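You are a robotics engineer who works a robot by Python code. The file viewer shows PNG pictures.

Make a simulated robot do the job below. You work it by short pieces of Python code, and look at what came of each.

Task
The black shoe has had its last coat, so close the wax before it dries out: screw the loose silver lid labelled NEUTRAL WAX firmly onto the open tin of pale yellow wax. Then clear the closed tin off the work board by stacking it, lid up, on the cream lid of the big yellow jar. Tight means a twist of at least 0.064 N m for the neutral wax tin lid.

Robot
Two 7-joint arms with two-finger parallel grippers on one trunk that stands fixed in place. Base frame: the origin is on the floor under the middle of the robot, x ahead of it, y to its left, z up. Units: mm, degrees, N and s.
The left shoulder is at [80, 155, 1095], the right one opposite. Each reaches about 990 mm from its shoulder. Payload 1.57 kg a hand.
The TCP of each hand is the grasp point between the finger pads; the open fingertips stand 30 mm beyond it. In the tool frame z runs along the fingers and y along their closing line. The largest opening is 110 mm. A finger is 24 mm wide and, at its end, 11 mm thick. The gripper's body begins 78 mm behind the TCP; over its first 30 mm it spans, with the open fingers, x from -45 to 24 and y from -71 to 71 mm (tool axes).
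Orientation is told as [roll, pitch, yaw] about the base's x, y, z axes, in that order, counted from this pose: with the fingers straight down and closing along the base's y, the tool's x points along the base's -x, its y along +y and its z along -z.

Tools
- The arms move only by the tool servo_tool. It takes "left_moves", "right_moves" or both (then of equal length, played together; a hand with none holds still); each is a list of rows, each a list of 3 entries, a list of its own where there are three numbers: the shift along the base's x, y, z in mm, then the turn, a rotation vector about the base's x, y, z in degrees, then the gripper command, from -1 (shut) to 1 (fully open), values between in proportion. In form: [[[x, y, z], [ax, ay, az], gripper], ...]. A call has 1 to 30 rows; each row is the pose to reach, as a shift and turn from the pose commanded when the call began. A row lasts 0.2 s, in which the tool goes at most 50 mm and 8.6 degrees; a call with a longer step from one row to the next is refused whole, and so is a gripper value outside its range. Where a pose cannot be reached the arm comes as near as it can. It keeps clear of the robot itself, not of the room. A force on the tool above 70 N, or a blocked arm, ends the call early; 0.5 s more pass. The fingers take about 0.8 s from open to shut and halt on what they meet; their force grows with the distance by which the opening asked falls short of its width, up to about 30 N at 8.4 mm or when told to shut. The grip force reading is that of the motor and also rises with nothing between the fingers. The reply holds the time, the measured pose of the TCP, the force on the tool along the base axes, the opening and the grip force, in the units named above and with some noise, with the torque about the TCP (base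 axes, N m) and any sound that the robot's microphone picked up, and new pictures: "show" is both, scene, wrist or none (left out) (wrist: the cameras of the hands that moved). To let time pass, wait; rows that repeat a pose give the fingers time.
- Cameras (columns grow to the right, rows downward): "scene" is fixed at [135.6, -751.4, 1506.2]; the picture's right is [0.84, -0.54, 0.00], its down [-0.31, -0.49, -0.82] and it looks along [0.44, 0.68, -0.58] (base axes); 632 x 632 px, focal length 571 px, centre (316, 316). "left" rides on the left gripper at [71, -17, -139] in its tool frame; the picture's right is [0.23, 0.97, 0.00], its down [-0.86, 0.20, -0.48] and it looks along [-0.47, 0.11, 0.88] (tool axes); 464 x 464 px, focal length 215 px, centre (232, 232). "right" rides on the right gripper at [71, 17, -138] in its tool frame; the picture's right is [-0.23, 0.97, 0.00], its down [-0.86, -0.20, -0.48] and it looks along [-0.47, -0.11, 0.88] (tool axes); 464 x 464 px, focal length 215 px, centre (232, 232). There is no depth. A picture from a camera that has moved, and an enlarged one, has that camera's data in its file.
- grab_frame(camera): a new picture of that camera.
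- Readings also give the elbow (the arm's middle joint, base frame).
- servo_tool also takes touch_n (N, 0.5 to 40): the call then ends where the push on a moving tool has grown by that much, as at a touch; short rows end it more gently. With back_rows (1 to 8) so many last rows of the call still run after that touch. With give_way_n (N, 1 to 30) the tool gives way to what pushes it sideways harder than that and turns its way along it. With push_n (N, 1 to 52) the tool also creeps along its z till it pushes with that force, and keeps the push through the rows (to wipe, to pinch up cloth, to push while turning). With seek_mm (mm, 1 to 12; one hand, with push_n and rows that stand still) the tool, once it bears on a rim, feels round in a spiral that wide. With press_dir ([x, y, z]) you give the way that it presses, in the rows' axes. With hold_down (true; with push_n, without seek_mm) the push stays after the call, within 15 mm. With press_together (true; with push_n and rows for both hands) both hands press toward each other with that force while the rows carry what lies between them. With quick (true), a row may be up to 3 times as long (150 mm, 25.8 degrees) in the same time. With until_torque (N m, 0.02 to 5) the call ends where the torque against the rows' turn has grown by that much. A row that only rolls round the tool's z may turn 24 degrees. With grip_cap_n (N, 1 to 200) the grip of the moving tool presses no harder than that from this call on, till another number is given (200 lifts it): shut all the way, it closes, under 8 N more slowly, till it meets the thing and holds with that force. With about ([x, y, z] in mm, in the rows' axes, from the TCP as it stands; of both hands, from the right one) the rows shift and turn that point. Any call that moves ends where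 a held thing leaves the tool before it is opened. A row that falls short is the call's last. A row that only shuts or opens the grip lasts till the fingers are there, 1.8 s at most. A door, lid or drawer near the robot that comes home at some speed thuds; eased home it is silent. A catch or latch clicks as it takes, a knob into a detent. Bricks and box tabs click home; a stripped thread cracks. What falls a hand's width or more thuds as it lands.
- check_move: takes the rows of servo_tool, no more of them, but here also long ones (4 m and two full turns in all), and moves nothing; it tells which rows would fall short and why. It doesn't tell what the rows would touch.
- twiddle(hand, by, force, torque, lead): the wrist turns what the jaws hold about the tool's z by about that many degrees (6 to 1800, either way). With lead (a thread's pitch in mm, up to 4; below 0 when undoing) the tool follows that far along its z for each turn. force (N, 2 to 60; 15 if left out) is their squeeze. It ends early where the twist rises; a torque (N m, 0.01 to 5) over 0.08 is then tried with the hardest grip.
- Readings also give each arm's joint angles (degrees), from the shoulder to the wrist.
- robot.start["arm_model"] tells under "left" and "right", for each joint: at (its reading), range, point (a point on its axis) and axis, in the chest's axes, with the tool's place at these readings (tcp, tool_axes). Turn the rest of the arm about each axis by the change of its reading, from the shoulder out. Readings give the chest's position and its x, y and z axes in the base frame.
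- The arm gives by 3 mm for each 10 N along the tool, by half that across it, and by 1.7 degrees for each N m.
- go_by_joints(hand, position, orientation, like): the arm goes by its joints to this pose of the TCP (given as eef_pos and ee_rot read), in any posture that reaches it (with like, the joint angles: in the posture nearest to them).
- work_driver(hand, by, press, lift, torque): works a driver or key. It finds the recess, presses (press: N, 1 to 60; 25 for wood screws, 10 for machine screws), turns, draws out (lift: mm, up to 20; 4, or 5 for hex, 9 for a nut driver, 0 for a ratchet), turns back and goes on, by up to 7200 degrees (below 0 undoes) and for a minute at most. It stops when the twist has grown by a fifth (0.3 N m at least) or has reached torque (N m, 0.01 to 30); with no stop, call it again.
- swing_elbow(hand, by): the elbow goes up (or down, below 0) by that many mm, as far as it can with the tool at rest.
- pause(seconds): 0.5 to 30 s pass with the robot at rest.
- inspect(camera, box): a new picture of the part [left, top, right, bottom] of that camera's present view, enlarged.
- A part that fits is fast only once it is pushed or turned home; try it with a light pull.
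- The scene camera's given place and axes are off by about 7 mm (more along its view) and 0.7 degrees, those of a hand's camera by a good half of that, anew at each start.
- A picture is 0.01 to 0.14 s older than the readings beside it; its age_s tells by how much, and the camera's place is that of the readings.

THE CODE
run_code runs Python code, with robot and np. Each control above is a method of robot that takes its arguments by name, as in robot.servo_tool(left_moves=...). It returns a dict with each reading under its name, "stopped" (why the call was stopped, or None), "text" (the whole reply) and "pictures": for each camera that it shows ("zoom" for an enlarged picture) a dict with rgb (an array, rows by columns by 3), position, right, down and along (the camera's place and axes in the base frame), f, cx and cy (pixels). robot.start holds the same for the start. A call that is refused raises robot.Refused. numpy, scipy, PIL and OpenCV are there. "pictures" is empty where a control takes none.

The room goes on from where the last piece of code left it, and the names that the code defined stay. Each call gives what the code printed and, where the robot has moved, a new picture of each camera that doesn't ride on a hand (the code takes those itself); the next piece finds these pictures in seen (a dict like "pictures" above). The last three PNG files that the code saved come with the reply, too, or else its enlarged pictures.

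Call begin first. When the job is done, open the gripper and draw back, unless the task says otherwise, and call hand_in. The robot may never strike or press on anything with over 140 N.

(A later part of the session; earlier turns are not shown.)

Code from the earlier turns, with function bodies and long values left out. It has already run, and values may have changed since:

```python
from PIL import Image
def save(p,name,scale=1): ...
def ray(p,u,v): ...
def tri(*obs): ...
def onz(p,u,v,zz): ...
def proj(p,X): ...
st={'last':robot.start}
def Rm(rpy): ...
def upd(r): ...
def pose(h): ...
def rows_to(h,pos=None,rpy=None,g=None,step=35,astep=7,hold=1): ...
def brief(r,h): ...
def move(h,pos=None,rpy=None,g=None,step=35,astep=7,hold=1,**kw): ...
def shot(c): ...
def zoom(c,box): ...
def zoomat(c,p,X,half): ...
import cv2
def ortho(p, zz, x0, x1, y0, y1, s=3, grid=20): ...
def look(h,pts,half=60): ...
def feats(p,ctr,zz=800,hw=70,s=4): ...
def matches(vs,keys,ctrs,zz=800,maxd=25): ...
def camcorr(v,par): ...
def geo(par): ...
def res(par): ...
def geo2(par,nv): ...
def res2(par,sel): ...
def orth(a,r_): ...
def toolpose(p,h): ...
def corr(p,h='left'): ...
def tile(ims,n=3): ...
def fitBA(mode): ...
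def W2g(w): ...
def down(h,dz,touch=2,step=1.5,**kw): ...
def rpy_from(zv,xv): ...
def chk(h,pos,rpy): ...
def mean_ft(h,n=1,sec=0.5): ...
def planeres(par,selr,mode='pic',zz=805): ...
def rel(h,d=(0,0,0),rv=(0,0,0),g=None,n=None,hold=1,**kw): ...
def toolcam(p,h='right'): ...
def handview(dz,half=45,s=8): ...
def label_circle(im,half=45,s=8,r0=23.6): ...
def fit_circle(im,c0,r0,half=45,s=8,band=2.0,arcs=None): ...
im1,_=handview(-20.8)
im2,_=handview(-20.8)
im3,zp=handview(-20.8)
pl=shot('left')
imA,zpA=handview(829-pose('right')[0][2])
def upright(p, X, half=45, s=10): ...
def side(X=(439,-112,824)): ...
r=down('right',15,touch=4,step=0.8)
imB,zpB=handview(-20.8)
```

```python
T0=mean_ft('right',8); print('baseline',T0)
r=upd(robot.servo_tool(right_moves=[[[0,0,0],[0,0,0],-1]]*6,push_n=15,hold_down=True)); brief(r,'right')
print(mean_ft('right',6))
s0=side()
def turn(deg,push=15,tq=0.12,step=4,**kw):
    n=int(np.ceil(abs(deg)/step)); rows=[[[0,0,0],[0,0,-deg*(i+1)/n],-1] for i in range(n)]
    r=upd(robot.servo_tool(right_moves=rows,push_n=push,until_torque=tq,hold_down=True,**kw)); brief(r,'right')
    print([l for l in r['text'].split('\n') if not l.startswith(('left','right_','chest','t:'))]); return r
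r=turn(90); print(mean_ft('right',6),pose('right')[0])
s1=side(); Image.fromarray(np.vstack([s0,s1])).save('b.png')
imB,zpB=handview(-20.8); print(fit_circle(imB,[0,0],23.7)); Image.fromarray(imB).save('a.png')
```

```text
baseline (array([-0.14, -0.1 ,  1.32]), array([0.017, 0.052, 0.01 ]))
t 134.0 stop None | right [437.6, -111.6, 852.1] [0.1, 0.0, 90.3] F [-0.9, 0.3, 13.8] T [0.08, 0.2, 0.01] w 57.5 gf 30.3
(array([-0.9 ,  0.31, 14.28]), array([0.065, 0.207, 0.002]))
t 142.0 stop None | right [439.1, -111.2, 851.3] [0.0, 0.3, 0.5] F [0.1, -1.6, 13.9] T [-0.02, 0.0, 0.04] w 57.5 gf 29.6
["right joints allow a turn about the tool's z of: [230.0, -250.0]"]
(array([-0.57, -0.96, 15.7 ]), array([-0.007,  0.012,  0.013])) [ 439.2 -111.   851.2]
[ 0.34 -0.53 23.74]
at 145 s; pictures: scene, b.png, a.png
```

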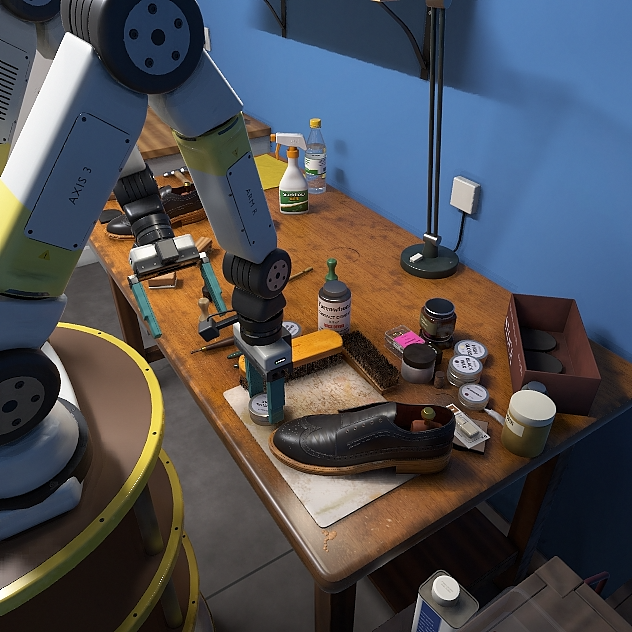

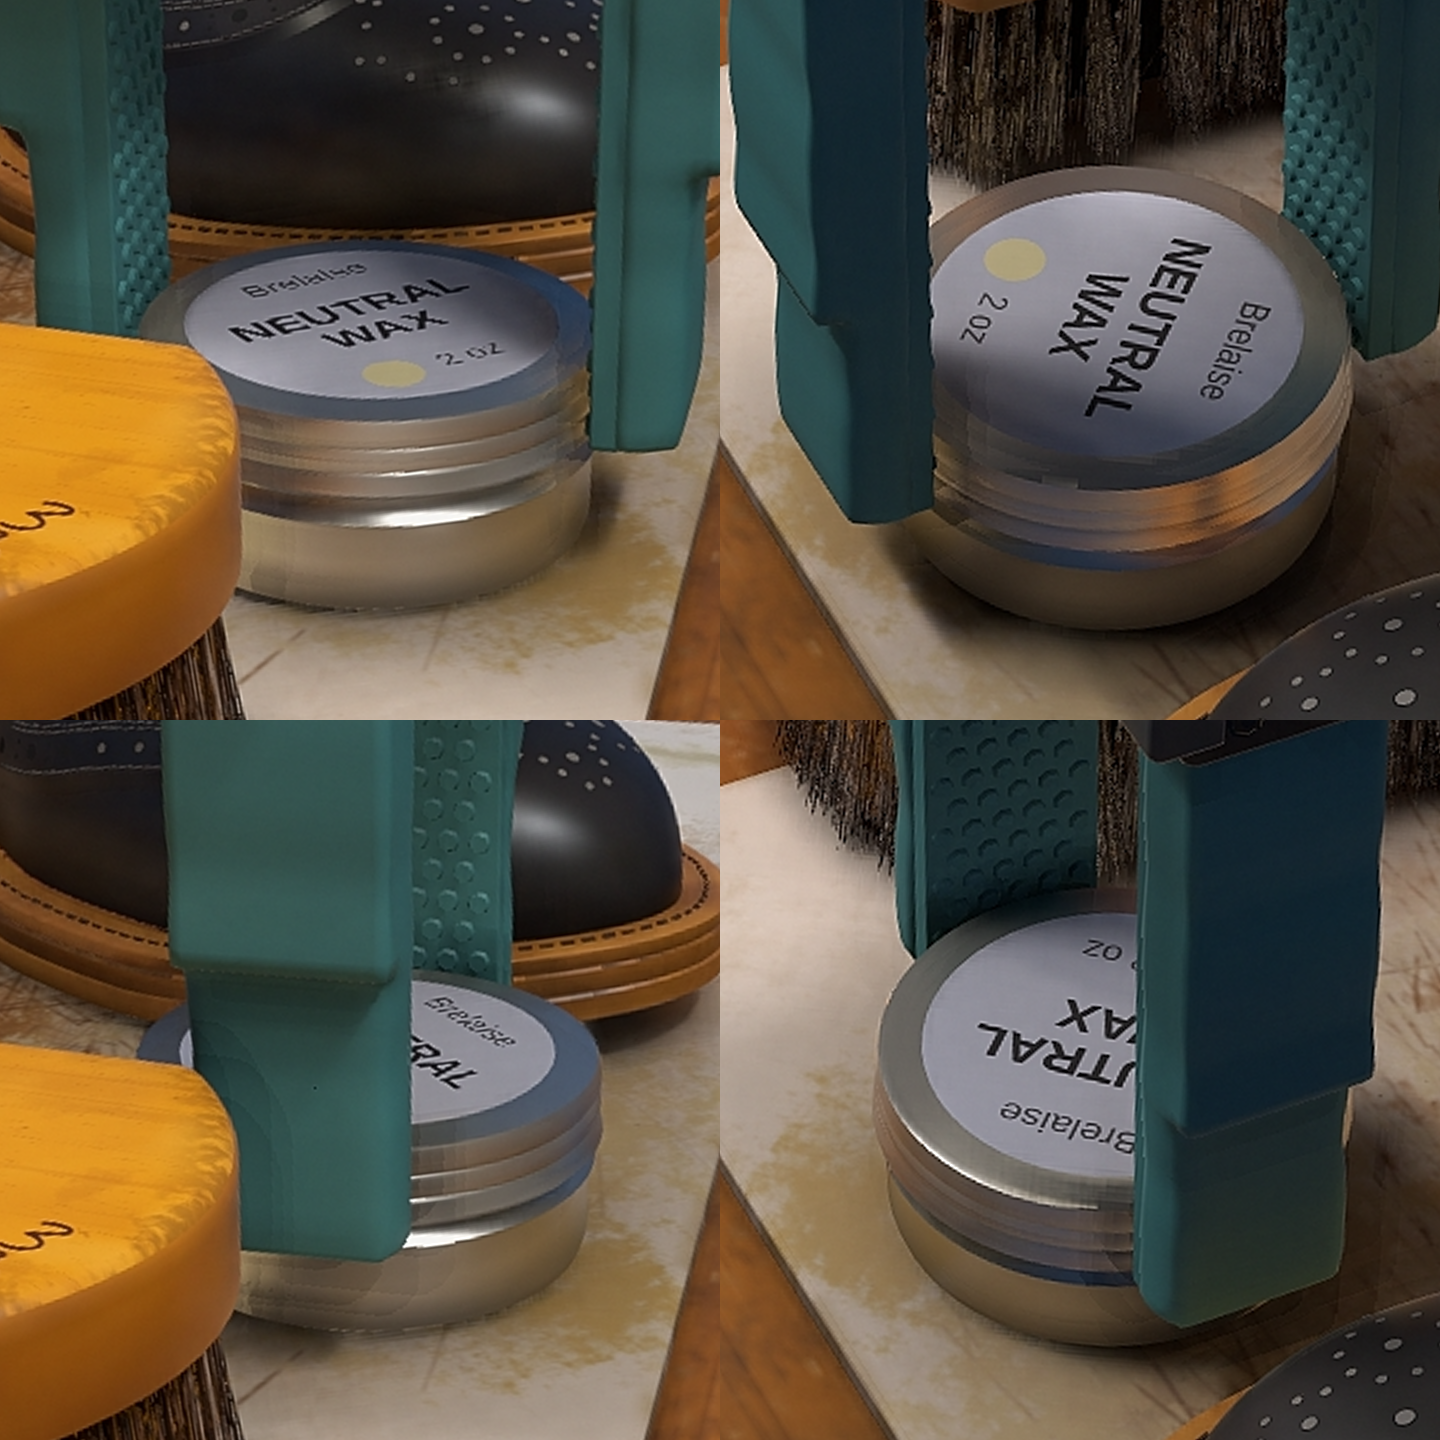

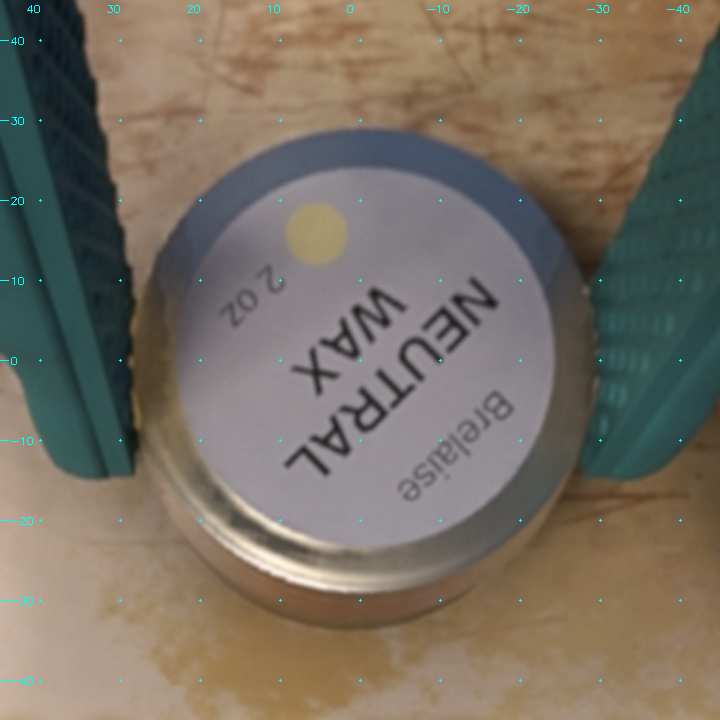

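```python
r=turn(90,tq=0.10); print(mean_ft('right',6),pose('right')[0])
s2=side(); Image.fromarray(np.vstack([s0,s2])).save('b.png')
imB,zpB=handview(-20.8); print(fit_circle(imB,[0,0],23.7)); Image.fromarray(imB).save('a.png')
```

```text
t 150.7 stop stopped in row 22 (right hand): the torque grew by the amount asked; the commanded pose is now the measured one | right [439.5, -111.5, 850.8] [0.0, 0.2, -81.0] F [0.6, -0.9, 2.3] T [-0.02, -0.04, 0.0] w 57.5 gf 29.9
["right joints allow a turn about the tool's z of: [150.0, -330.0]", 'stopped in row 22 (right hand): the torque grew by the amount asked; the commanded pose is now the measured one']
(array([ 0.43, -0.06,  1.83]), array([ 0.01 , -0.012,  0.002])) [ 438.9 -111.3  850.8]
[ 0.44 -0.58 23.62]
at 154 s; pictures: scene, b.png, a.png
```

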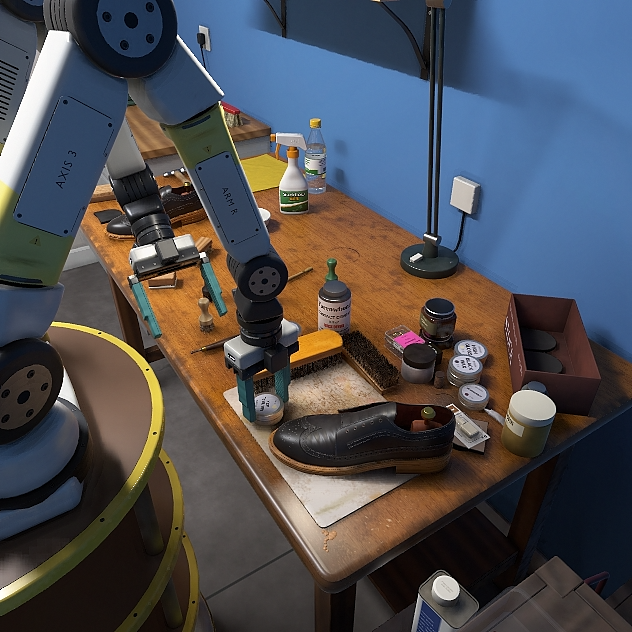

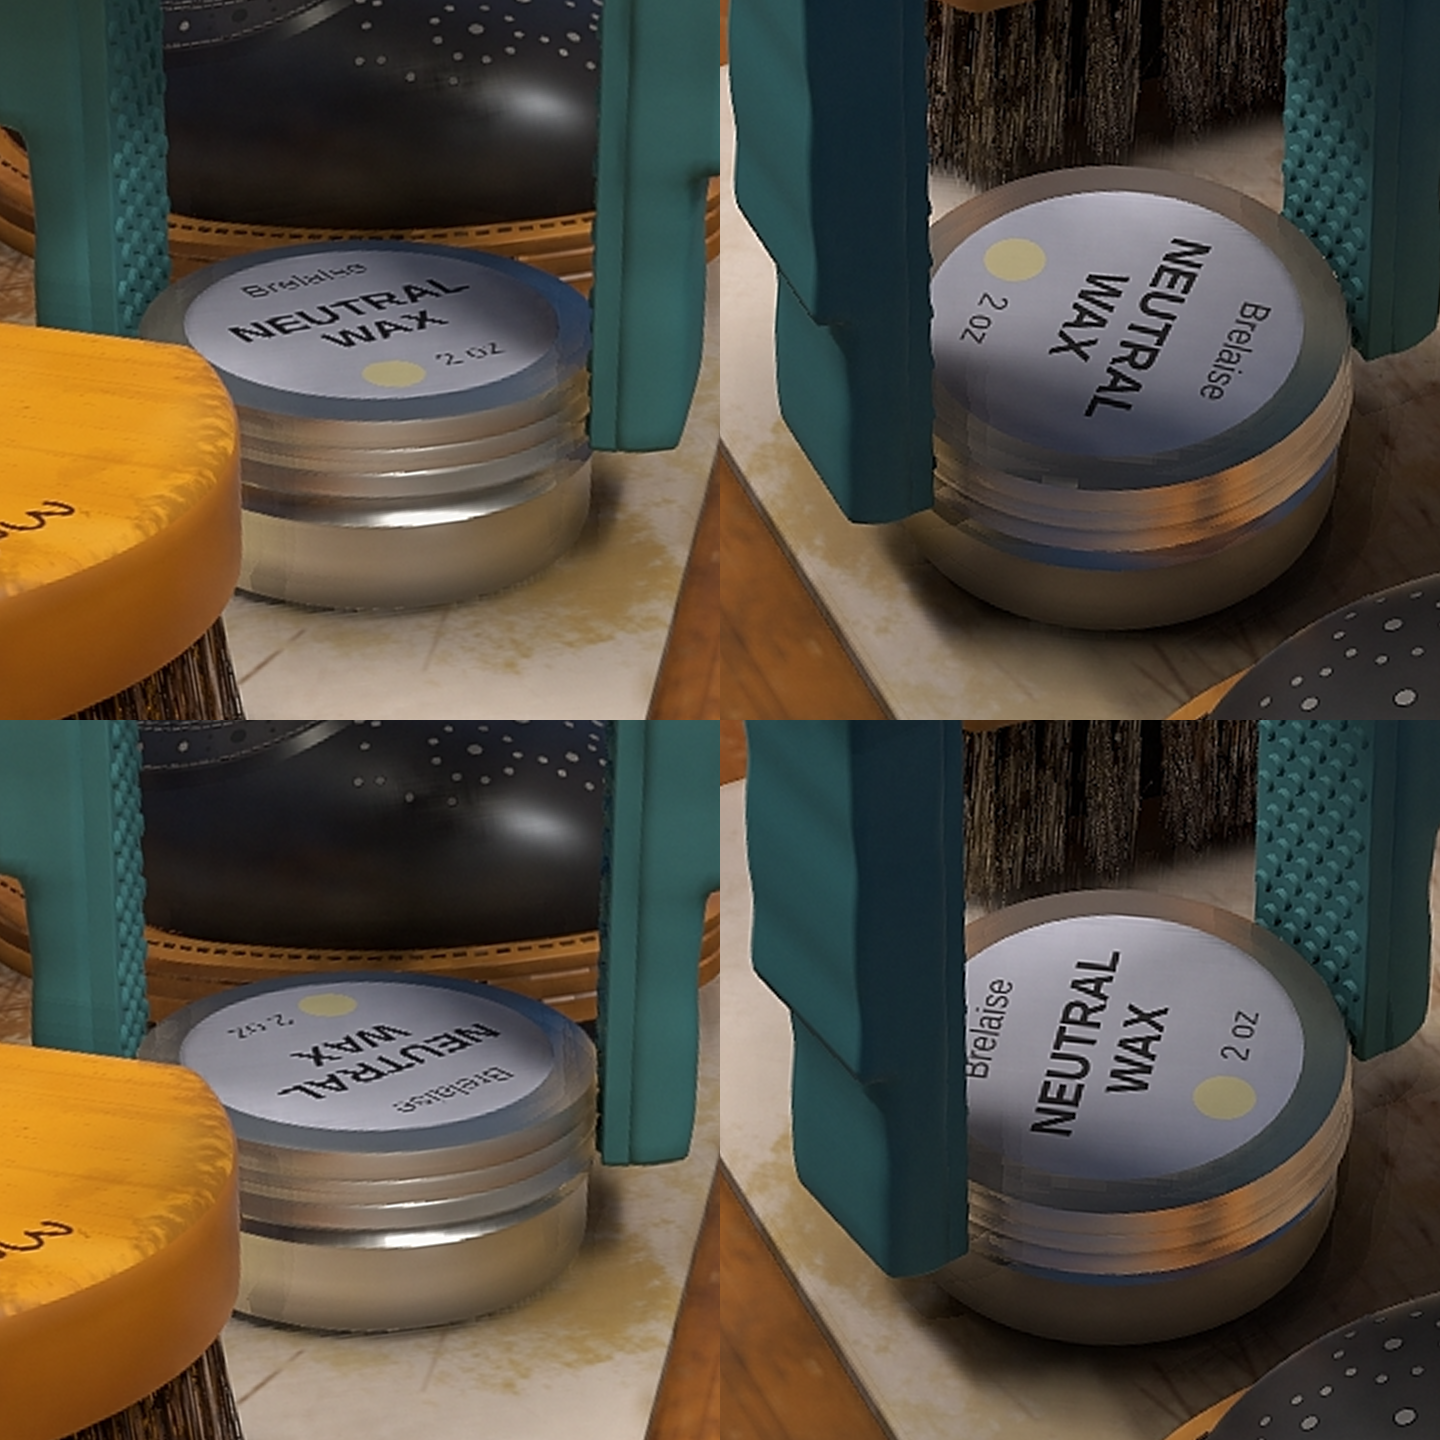

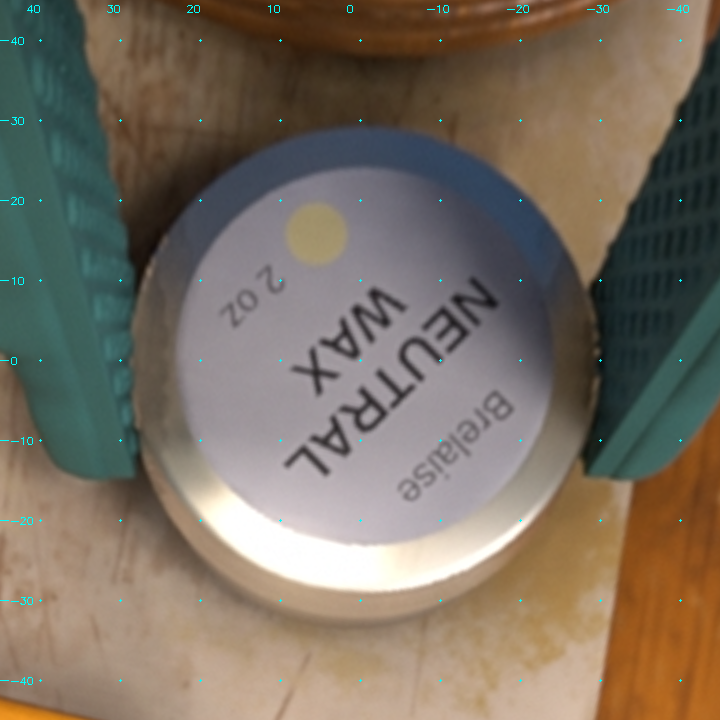

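```python
def push(n):
    r=upd(robot.servo_tool(right_moves=[[[0,0,0],[0,0,0],-1]]*6,push_n=n,hold_down=True)); return r
def stepturn(deg,pn):
    n=max(1,int(np.ceil(abs(deg)/2))); rows=[[[0,0,0],[0,0,-deg*(i+1)/n],-1] for i in range(n)]
    r=upd(robot.servo_tool(right_moves=rows+[rows[-1]],push_n=pn,hold_down=True)); 
    F,T=mean_ft('right',6)
    print(r['stopped'],st['last']['right_eef_pos'],st['last']['right_ee_rot'],F,T,[l for l in r['text'].split('\n') if 'sound' in l or 'heard' in l]); return T[2]
push(20); print(mean_ft('right',6),st['last']['right_ee_rot'])
for i in range(6):
    tz=stepturn(2,20)
    if tz>0.10: break
```

```text
(array([-1.89,  0.07, 20.31]), array([ 0.013,  0.043, -0.01 ])) [0.0, 0.2, -81.0]
None [440.3, -111.5, 851.0] [0.0, 0.1, -83.0] [-0.81 -0.85 20.11] [-0.022  0.053  0.013] []
None [439.0, -111.7, 850.5] [0.2, 0.2, -85.3] [-0.5  -0.88 20.29] [-0.005  0.037  0.015] []
None [439.1, -111.5, 850.4] [0.1, 0.3, -87.0] [-0.51 -0.47 20.31] [-0.025  0.035  0.018] []
None [439.0, -111.9, 850.4] [0.0, 0.3, -89.1] [ 0.2   1.02 20.26] [0.02  0.04  0.017] []
None [439.2, -111.7, 850.4] [0.1, 0.3, -91.0] [-0.61 -0.59 20.48] [-0.027  0.062  0.032] []
None [439.2, -111.7, 850.4] [0.1, 0.3, -92.9] [-0.43 -0.67 20.82] [-0.008  0.063  0.055] []
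at 180 s; pictures: scene
```

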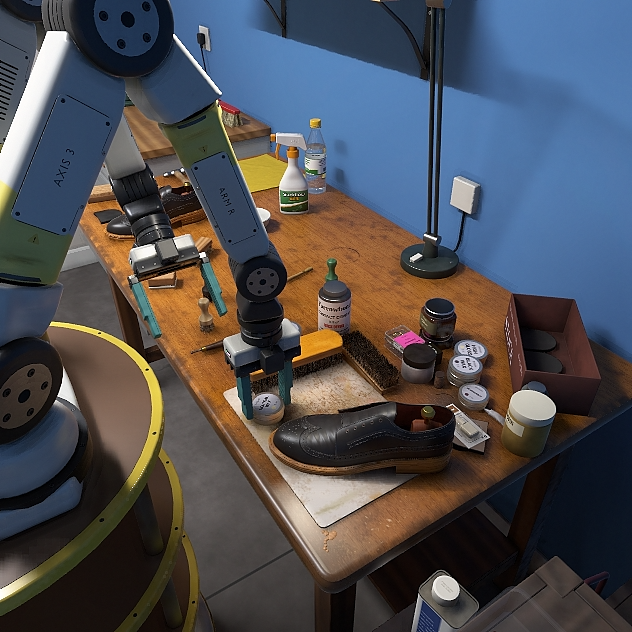

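```python
print(mean_ft('right',6))
for i in range(8):
    tz=stepturn(2,20)
    if tz>0.11: break
s3=side(); Image.fromarray(np.vstack([s2,s3])).save('b.png')
```

```text
(array([-0.32, -0.44, 20.62]), array([-0.03 ,  0.038, -0.008]))
None [439.1, -111.9, 850.4] [0.2, 0.4, -94.9] [ 0.5   0.5  20.32] [0.    0.027 0.002] []
None [439.3, -111.8, 850.4] [0.0, 0.4, -97.1] [-0.34 -0.3  20.83] [-0.015  0.045  0.025] []
None [440.7, -111.2, 849.7] [0.1, 0.5, -98.9] [ 0.25  0.91 20.46] [-0.002  0.068  0.025] []
None [439.7, -111.2, 849.8] [0.2, 0.1, -101.2] [-0.79 -1.1  20.79] [-0.012  0.053  0.022] []
None [439.8, -111.2, 849.8] [0.1, 0.3, -102.9] [-0.65 -0.91 20.71] [-0.017  0.057  0.042] []
None [439.8, -111.6, 849.8] [0.3, 0.5, -105.0] [ 0.27  0.62 20.78] [-0.007  0.063  0.037] []
None [440.1, -111.6, 849.8] [0.2, 0.4, -107.2] [-0.92 -0.22 20.42] [-0.003  0.073  0.013] []
None [439.7, -111.4, 849.8] [0.2, 0.4, -109.2] [ 1.000e-02 -1.530e+00  2.051e+01] [-0.032  0.082  0.023] []
at 212 s; pictures: scene, b.png
```

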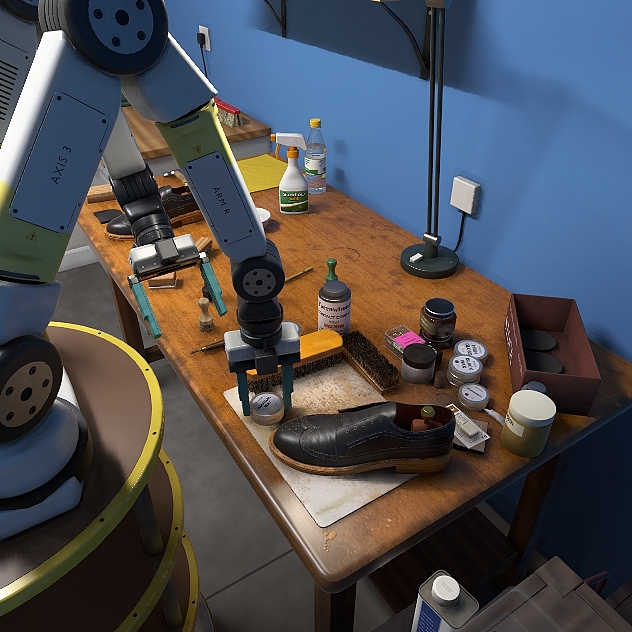

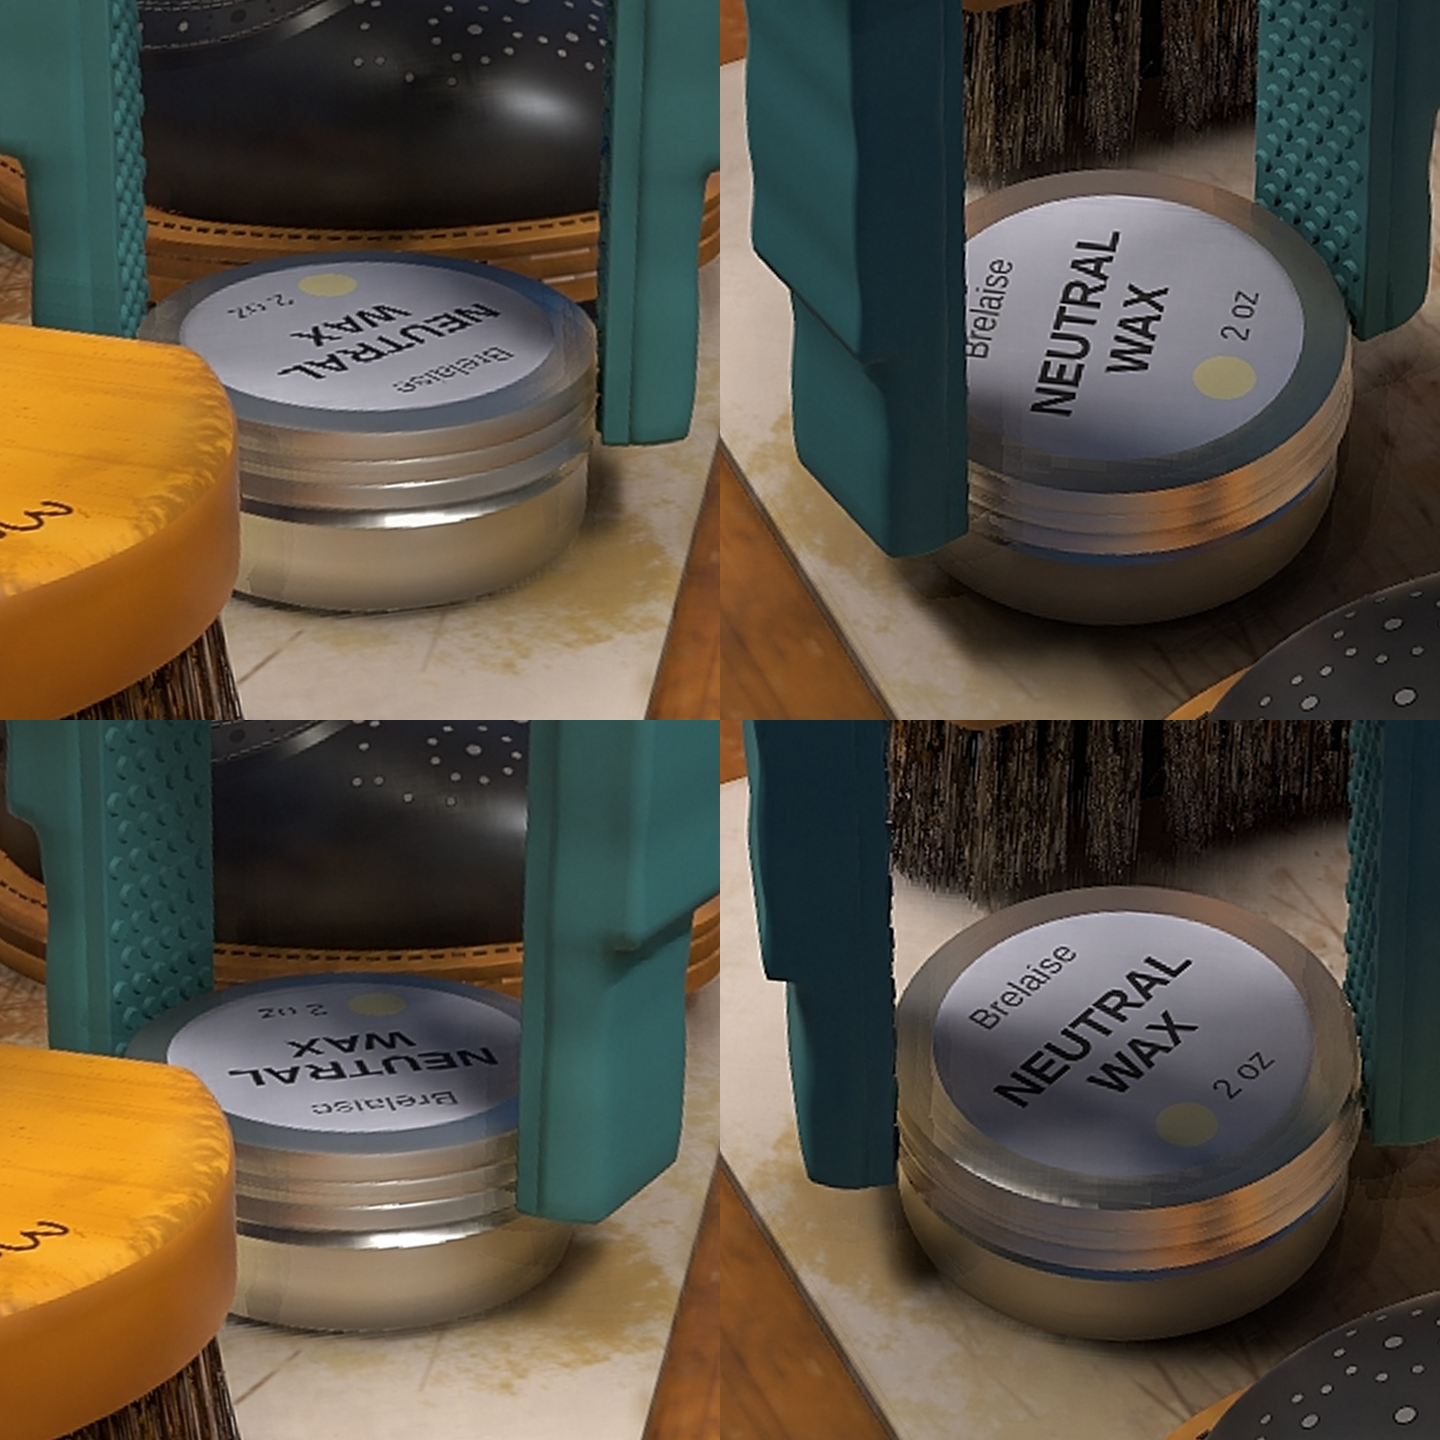

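```python
def gapview():
    pl=shot('left');X=(439,-85,820);return upright(corr(zoomat('left',pl,X,39),'left'),X,half=20,s=16)
g3=gapview()
r=turn(50,push=20,tq=0.15,step=3); print(r['right_ft_torque']); print(mean_ft('right',4),pose('right')[0])
g4=gapview(); s4=side()
Image.fromarray(np.hstack([g3,g4])).save('a.png'); Image.fromarray(np.vstack([s3,s4])).save('b.png')
```

```text
t 213.2 stop stopped in row 2 (right hand): the torque grew by the amount asked; the commanded pose is now the measured one | right [439.9, -111.5, 850.0] [0.1, 0.3, -110.0] F [-0.5, 1.8, 3.2] T [-0.01, 0.02, 0.02] w 57.5 gf 29.8
["right joints allow a turn about the tool's z of: [120.0, -360.0]", 'stopped in row 2 (right hand): the torque grew by the amount asked; the commanded pose is now the measured one']
[-0.01, 0.02, 0.02]
(array([-0.19,  0.43,  2.69]), array([ 0.002,  0.018, -0.01 ])) [ 439.9 -111.6  850. ]
at 215 s; pictures: scene, a.png, b.png
```

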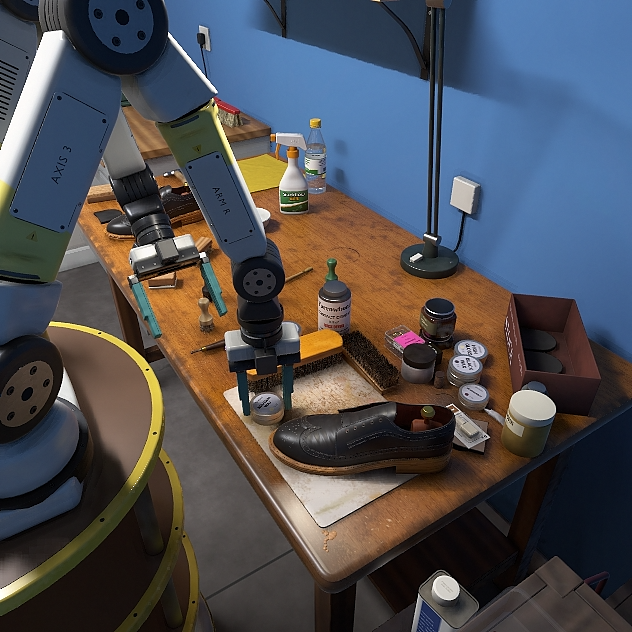

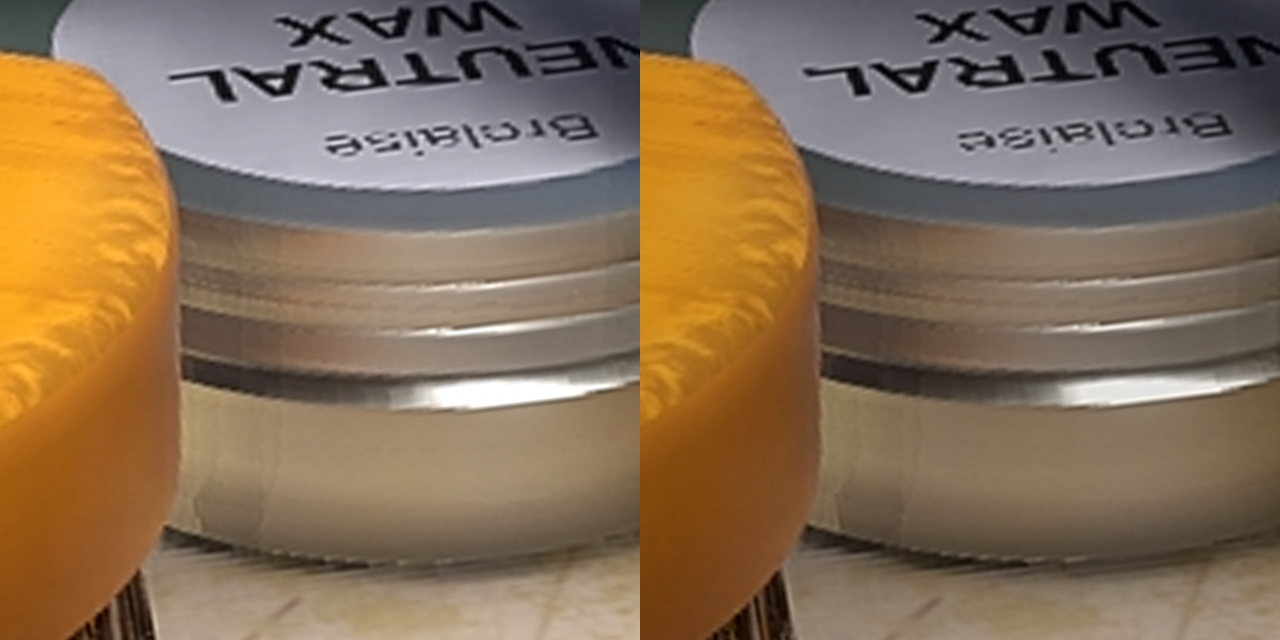

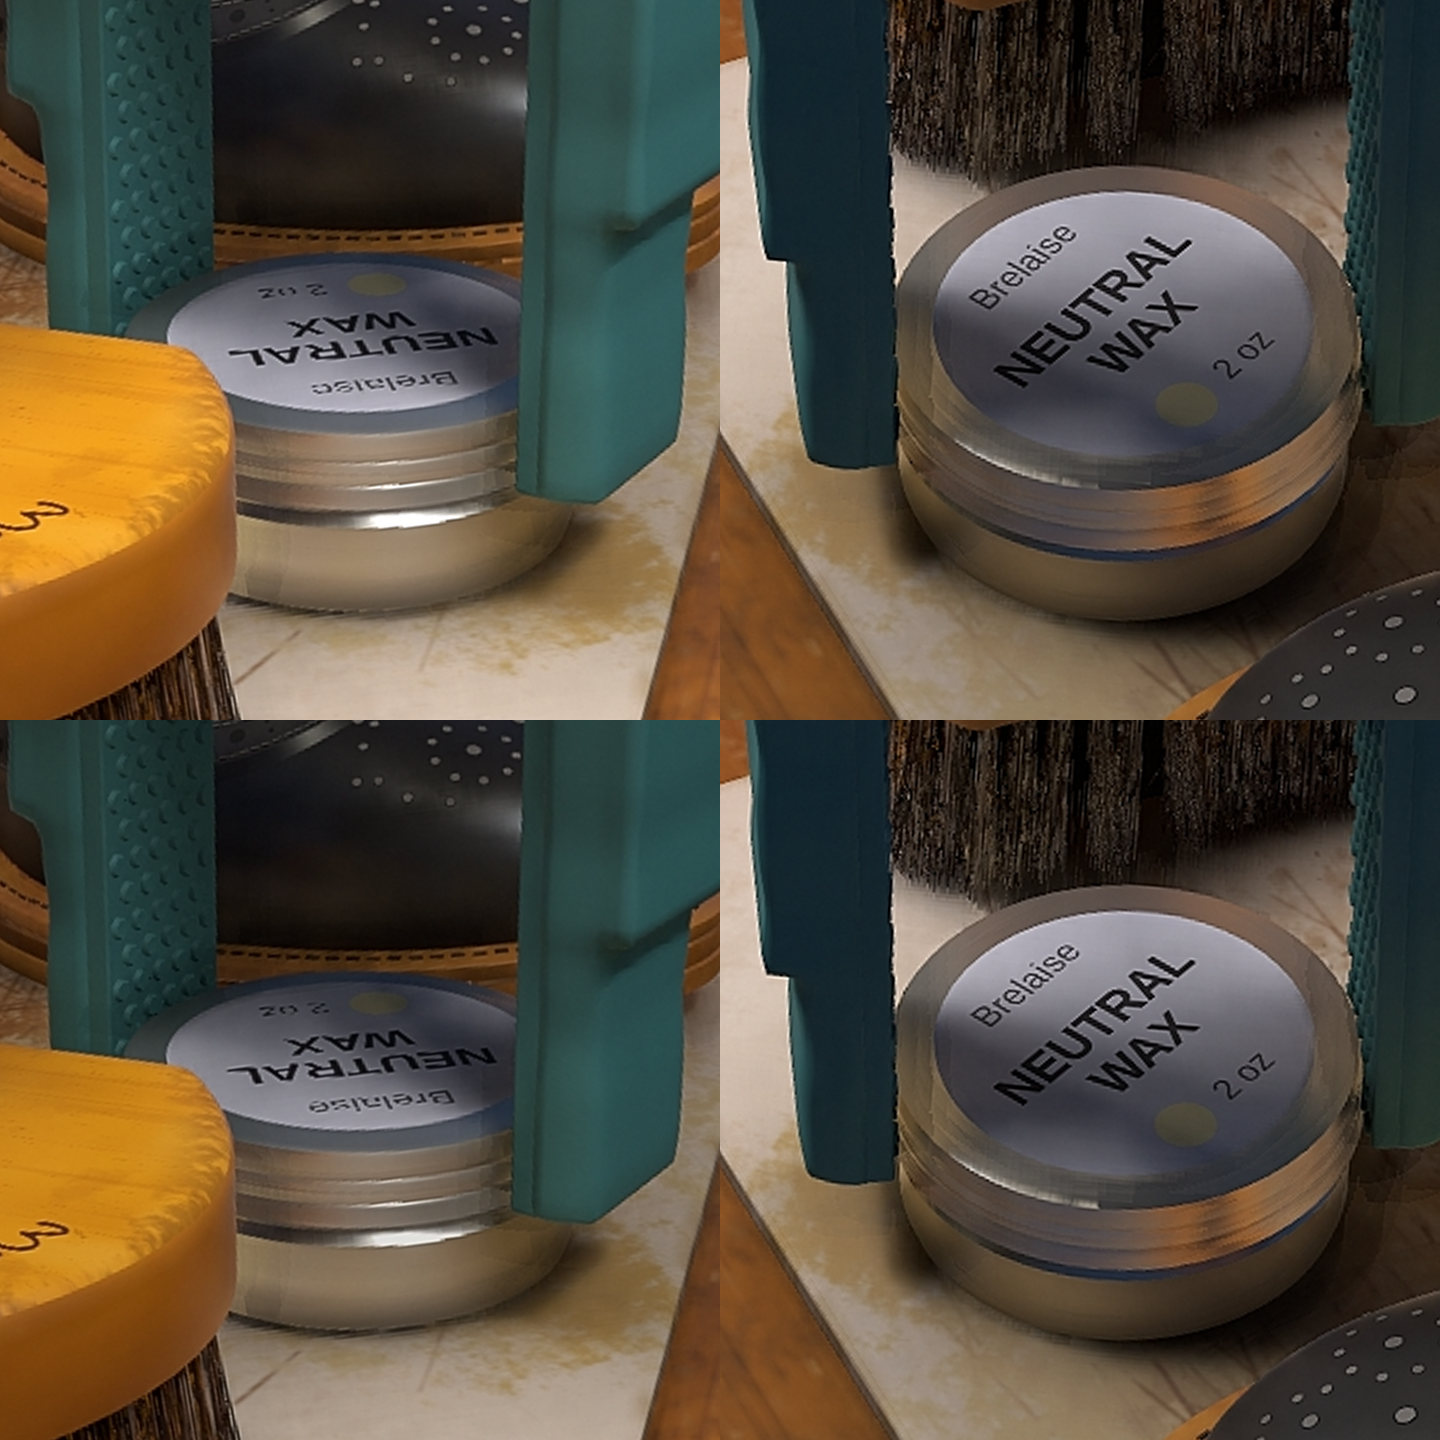

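```python
push(20)
Ts=[]
for k in range(4):
    rows=[[[0,0,0],[0,0,-4*(i+1)],-1] for i in range(5)]
    r=upd(robot.servo_tool(right_moves=rows,push_n=20,hold_down=True)); brief(r,'right')
    print([l for l in r['text'].split('\n') if not l.startswith(('left','right_','chest','t:'))])
imB,zpB=handview(-20.8); print(fit_circle(imB,[0,0],23.7)); Image.fromarray(imB).save('c.png')
s5=side(); Image.fromarray(np.vstack([s4,s5])).save('b.png')
```

```text
t 217.8 stop None | right [441.8, -111.3, 849.8] [0.2, 0.5, -129.1] F [-0.3, 0.1, 18.5] T [-0.02, 0.06, 0.16] w 57.5 gf 29.7
["right joints allow a turn about the tool's z of: [100.0, -360.0]"]
t 219.2 stop None | right [441.8, -111.8, 849.8] [0.1, 0.5, -149.2] F [0.5, -1.5, 18.4] T [-0.04, 0.03, 0.17] w 57.5 gf 29.8
["right joints allow a turn about the tool's z of: [80.0, -360.0]"]
t 220.7 stop None | right [440.3, -112.3, 850.4] [0.1, 0.5, -169.5] F [0.4, 0.5, 19.1] T [-0.02, 0.05, 0.18] w 57.5 gf 29.9
["right joints allow a turn about the tool's z of: [60.0, -360.0]"]
t 222.0 stop None | right [440.0, -112.7, 850.4] [0.1, 0.6, 170.3] F [-0.4, -0.6, 19.3] T [-0.01, 0.02, 0.23] w 57.5 gf 29.8
["right joints allow a turn about the tool's z of: [40.0, -360.0]"]
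[ 0.52 -0.45 23.65]
at 222 s; pictures: scene, c.png, b.png
```

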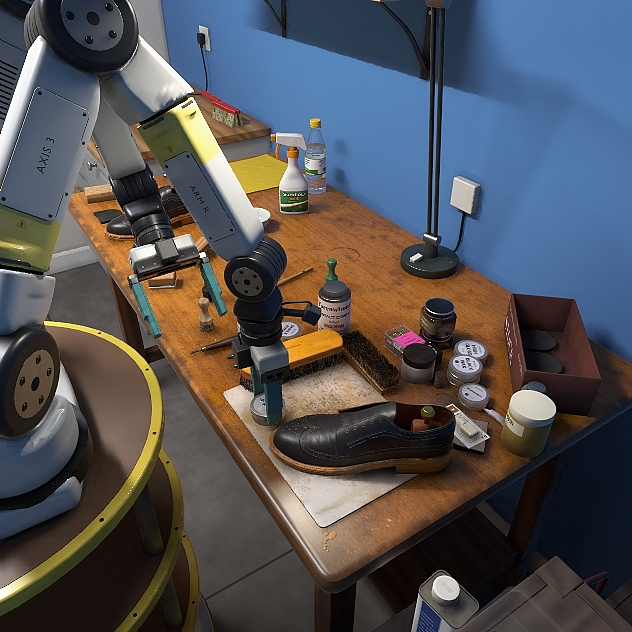

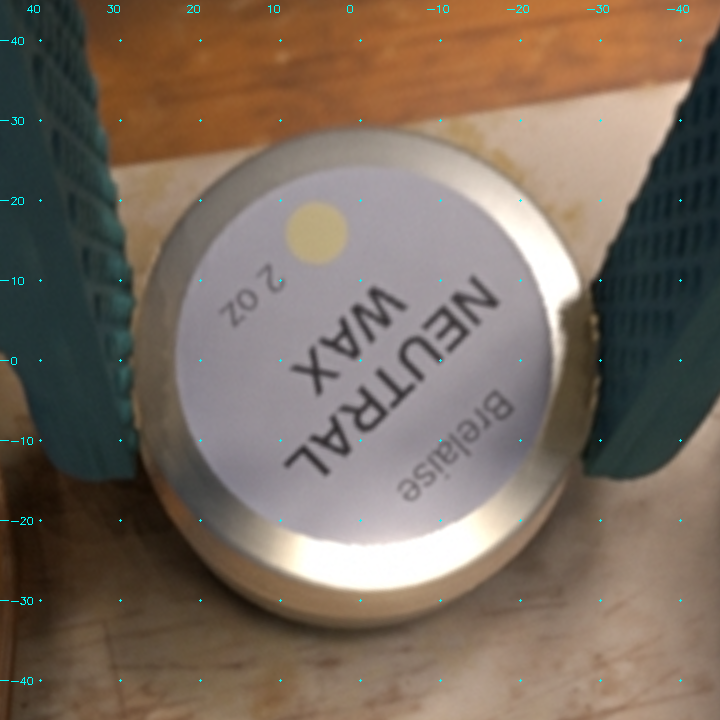

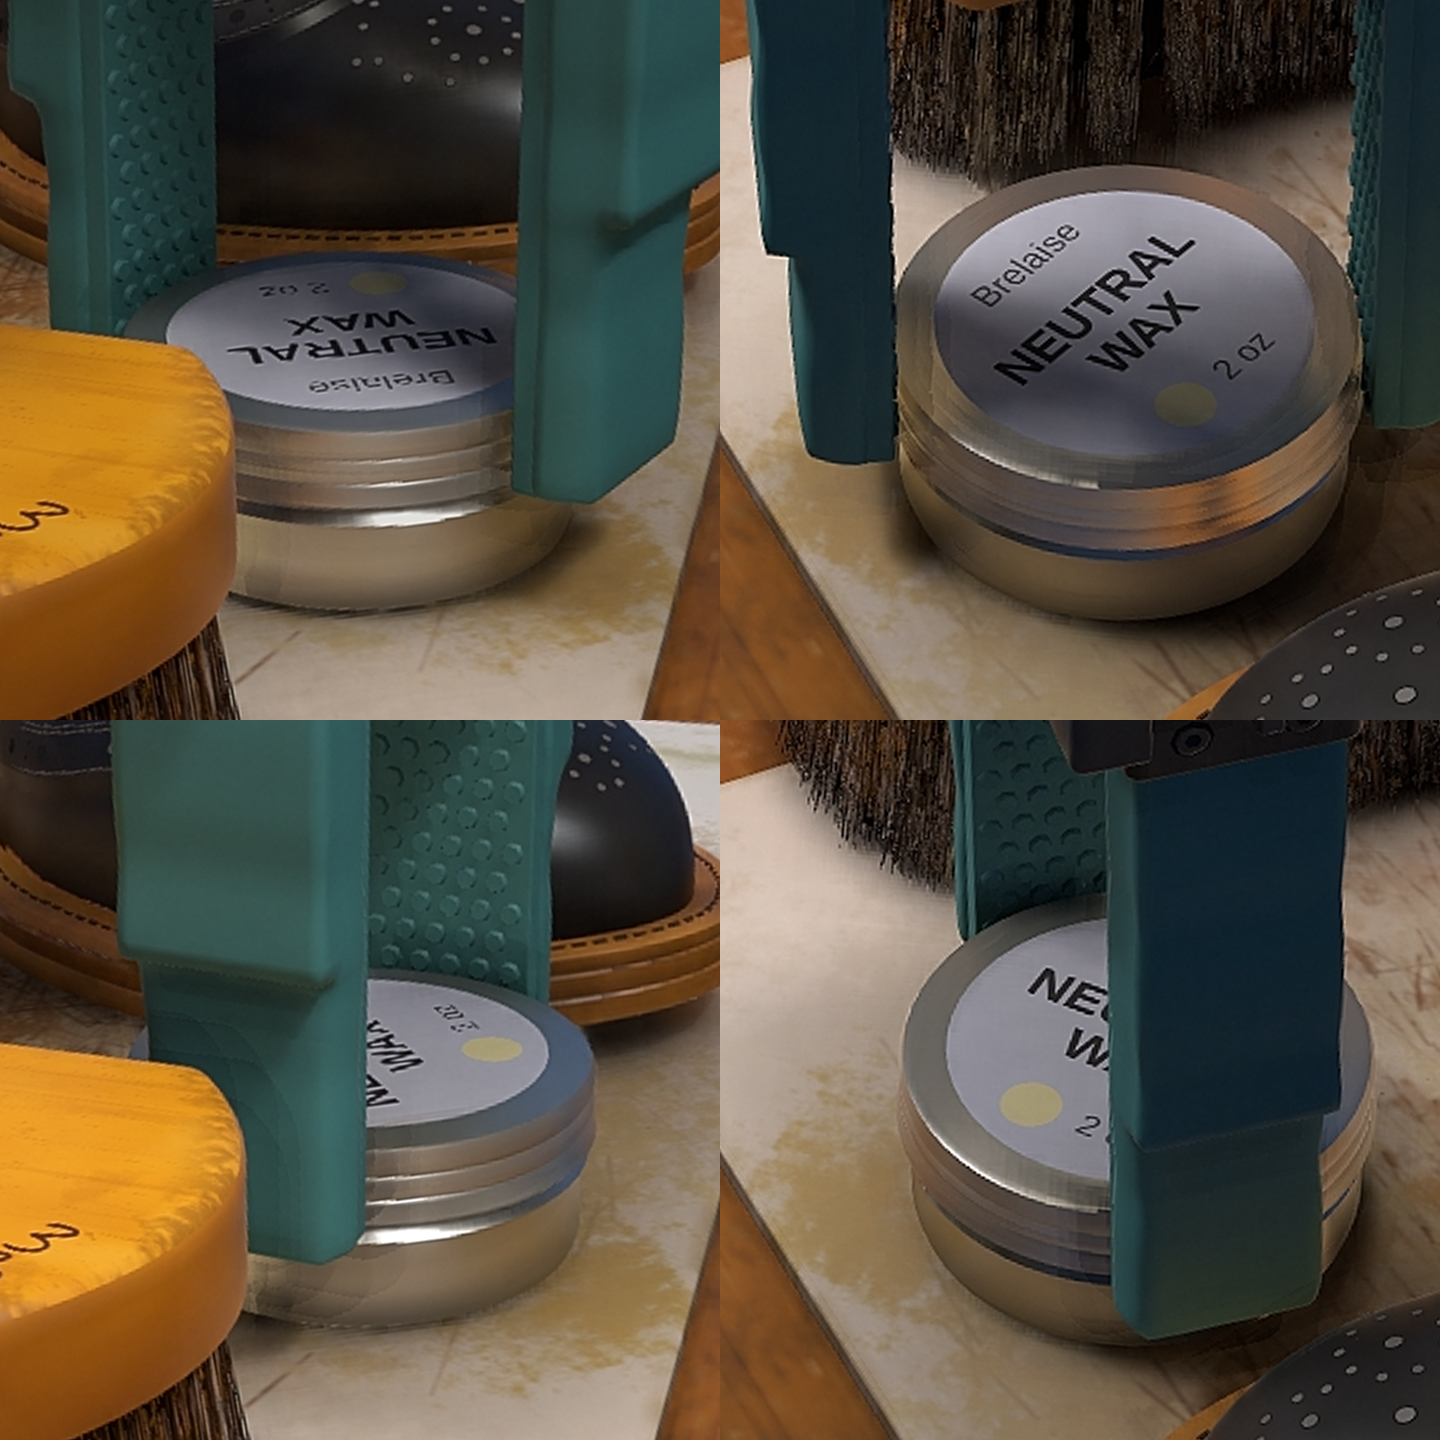

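```python
r=upd(robot.servo_tool(right_moves=[[[0,0,0],[0,0,0],-1]]*8,push_n=2)); brief(r,'right')
rel('right',g=W2g(66),hold=2)
rel('right',[0,0,55]); 
rel('right',rv=[0,0,140]); rel('right',rv=[0,0,140]); mean_ft('right')
g5=gapview(); s6=side()
pl=shot('left'); X=(578,57,815); sd=upright(corr(zoomat('left',pl,X,50),'left'),X,half=45,s=8)
ps=shot('scene'); X=(585,56,812); sd2=upright(zoomat('scene',ps,X,53),X,s=8)
Image.fromarray(np.hstack([g4,g5])).save('a.png'); Image.fromarray(np.vstack([s6,np.hstack([sd,sd2])])).save('b.png')
```

```text
t 223.8 stop None | right [440.0, -112.0, 849.6] [0.2, 0.5, 169.9] F [-0.7, -0.7, 1.9] T [0.02, 0.01, 0.02] w 57.5 gf 30.1
t 225.4 stop None | right [440.4, -112.3, 849.1] [0.3, 0.5, 169.9] F [0.1, 0.7, -0.7] T [-0.01, -0.02, -0.01] w 65.5 gf 0.0
t 226.6 stop None | right [439.1, -114.1, 904.7] [0.2, 0.5, 169.9] F [-0.5, 0.3, -0.5] T [0.0, 0.02, 0.0] w 65.5 gf 0.0
t 230.5 stop None | right [438.7, -113.8, 904.5] [0.3, 0.5, -49.8] F [-0.3, 0.2, 0.5] T [0.01, -0.01, 0.01] w 65.5 gf 0.0
t 234.5 stop None | right [439.0, -113.7, 904.3] [0.5, 0.3, 90.2] F [0.6, 0.1, -0.5] T [-0.01, -0.04, 0.02] w 65.5 gf 0.1
at 235 s; pictures: scene, a.png, b.png
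```

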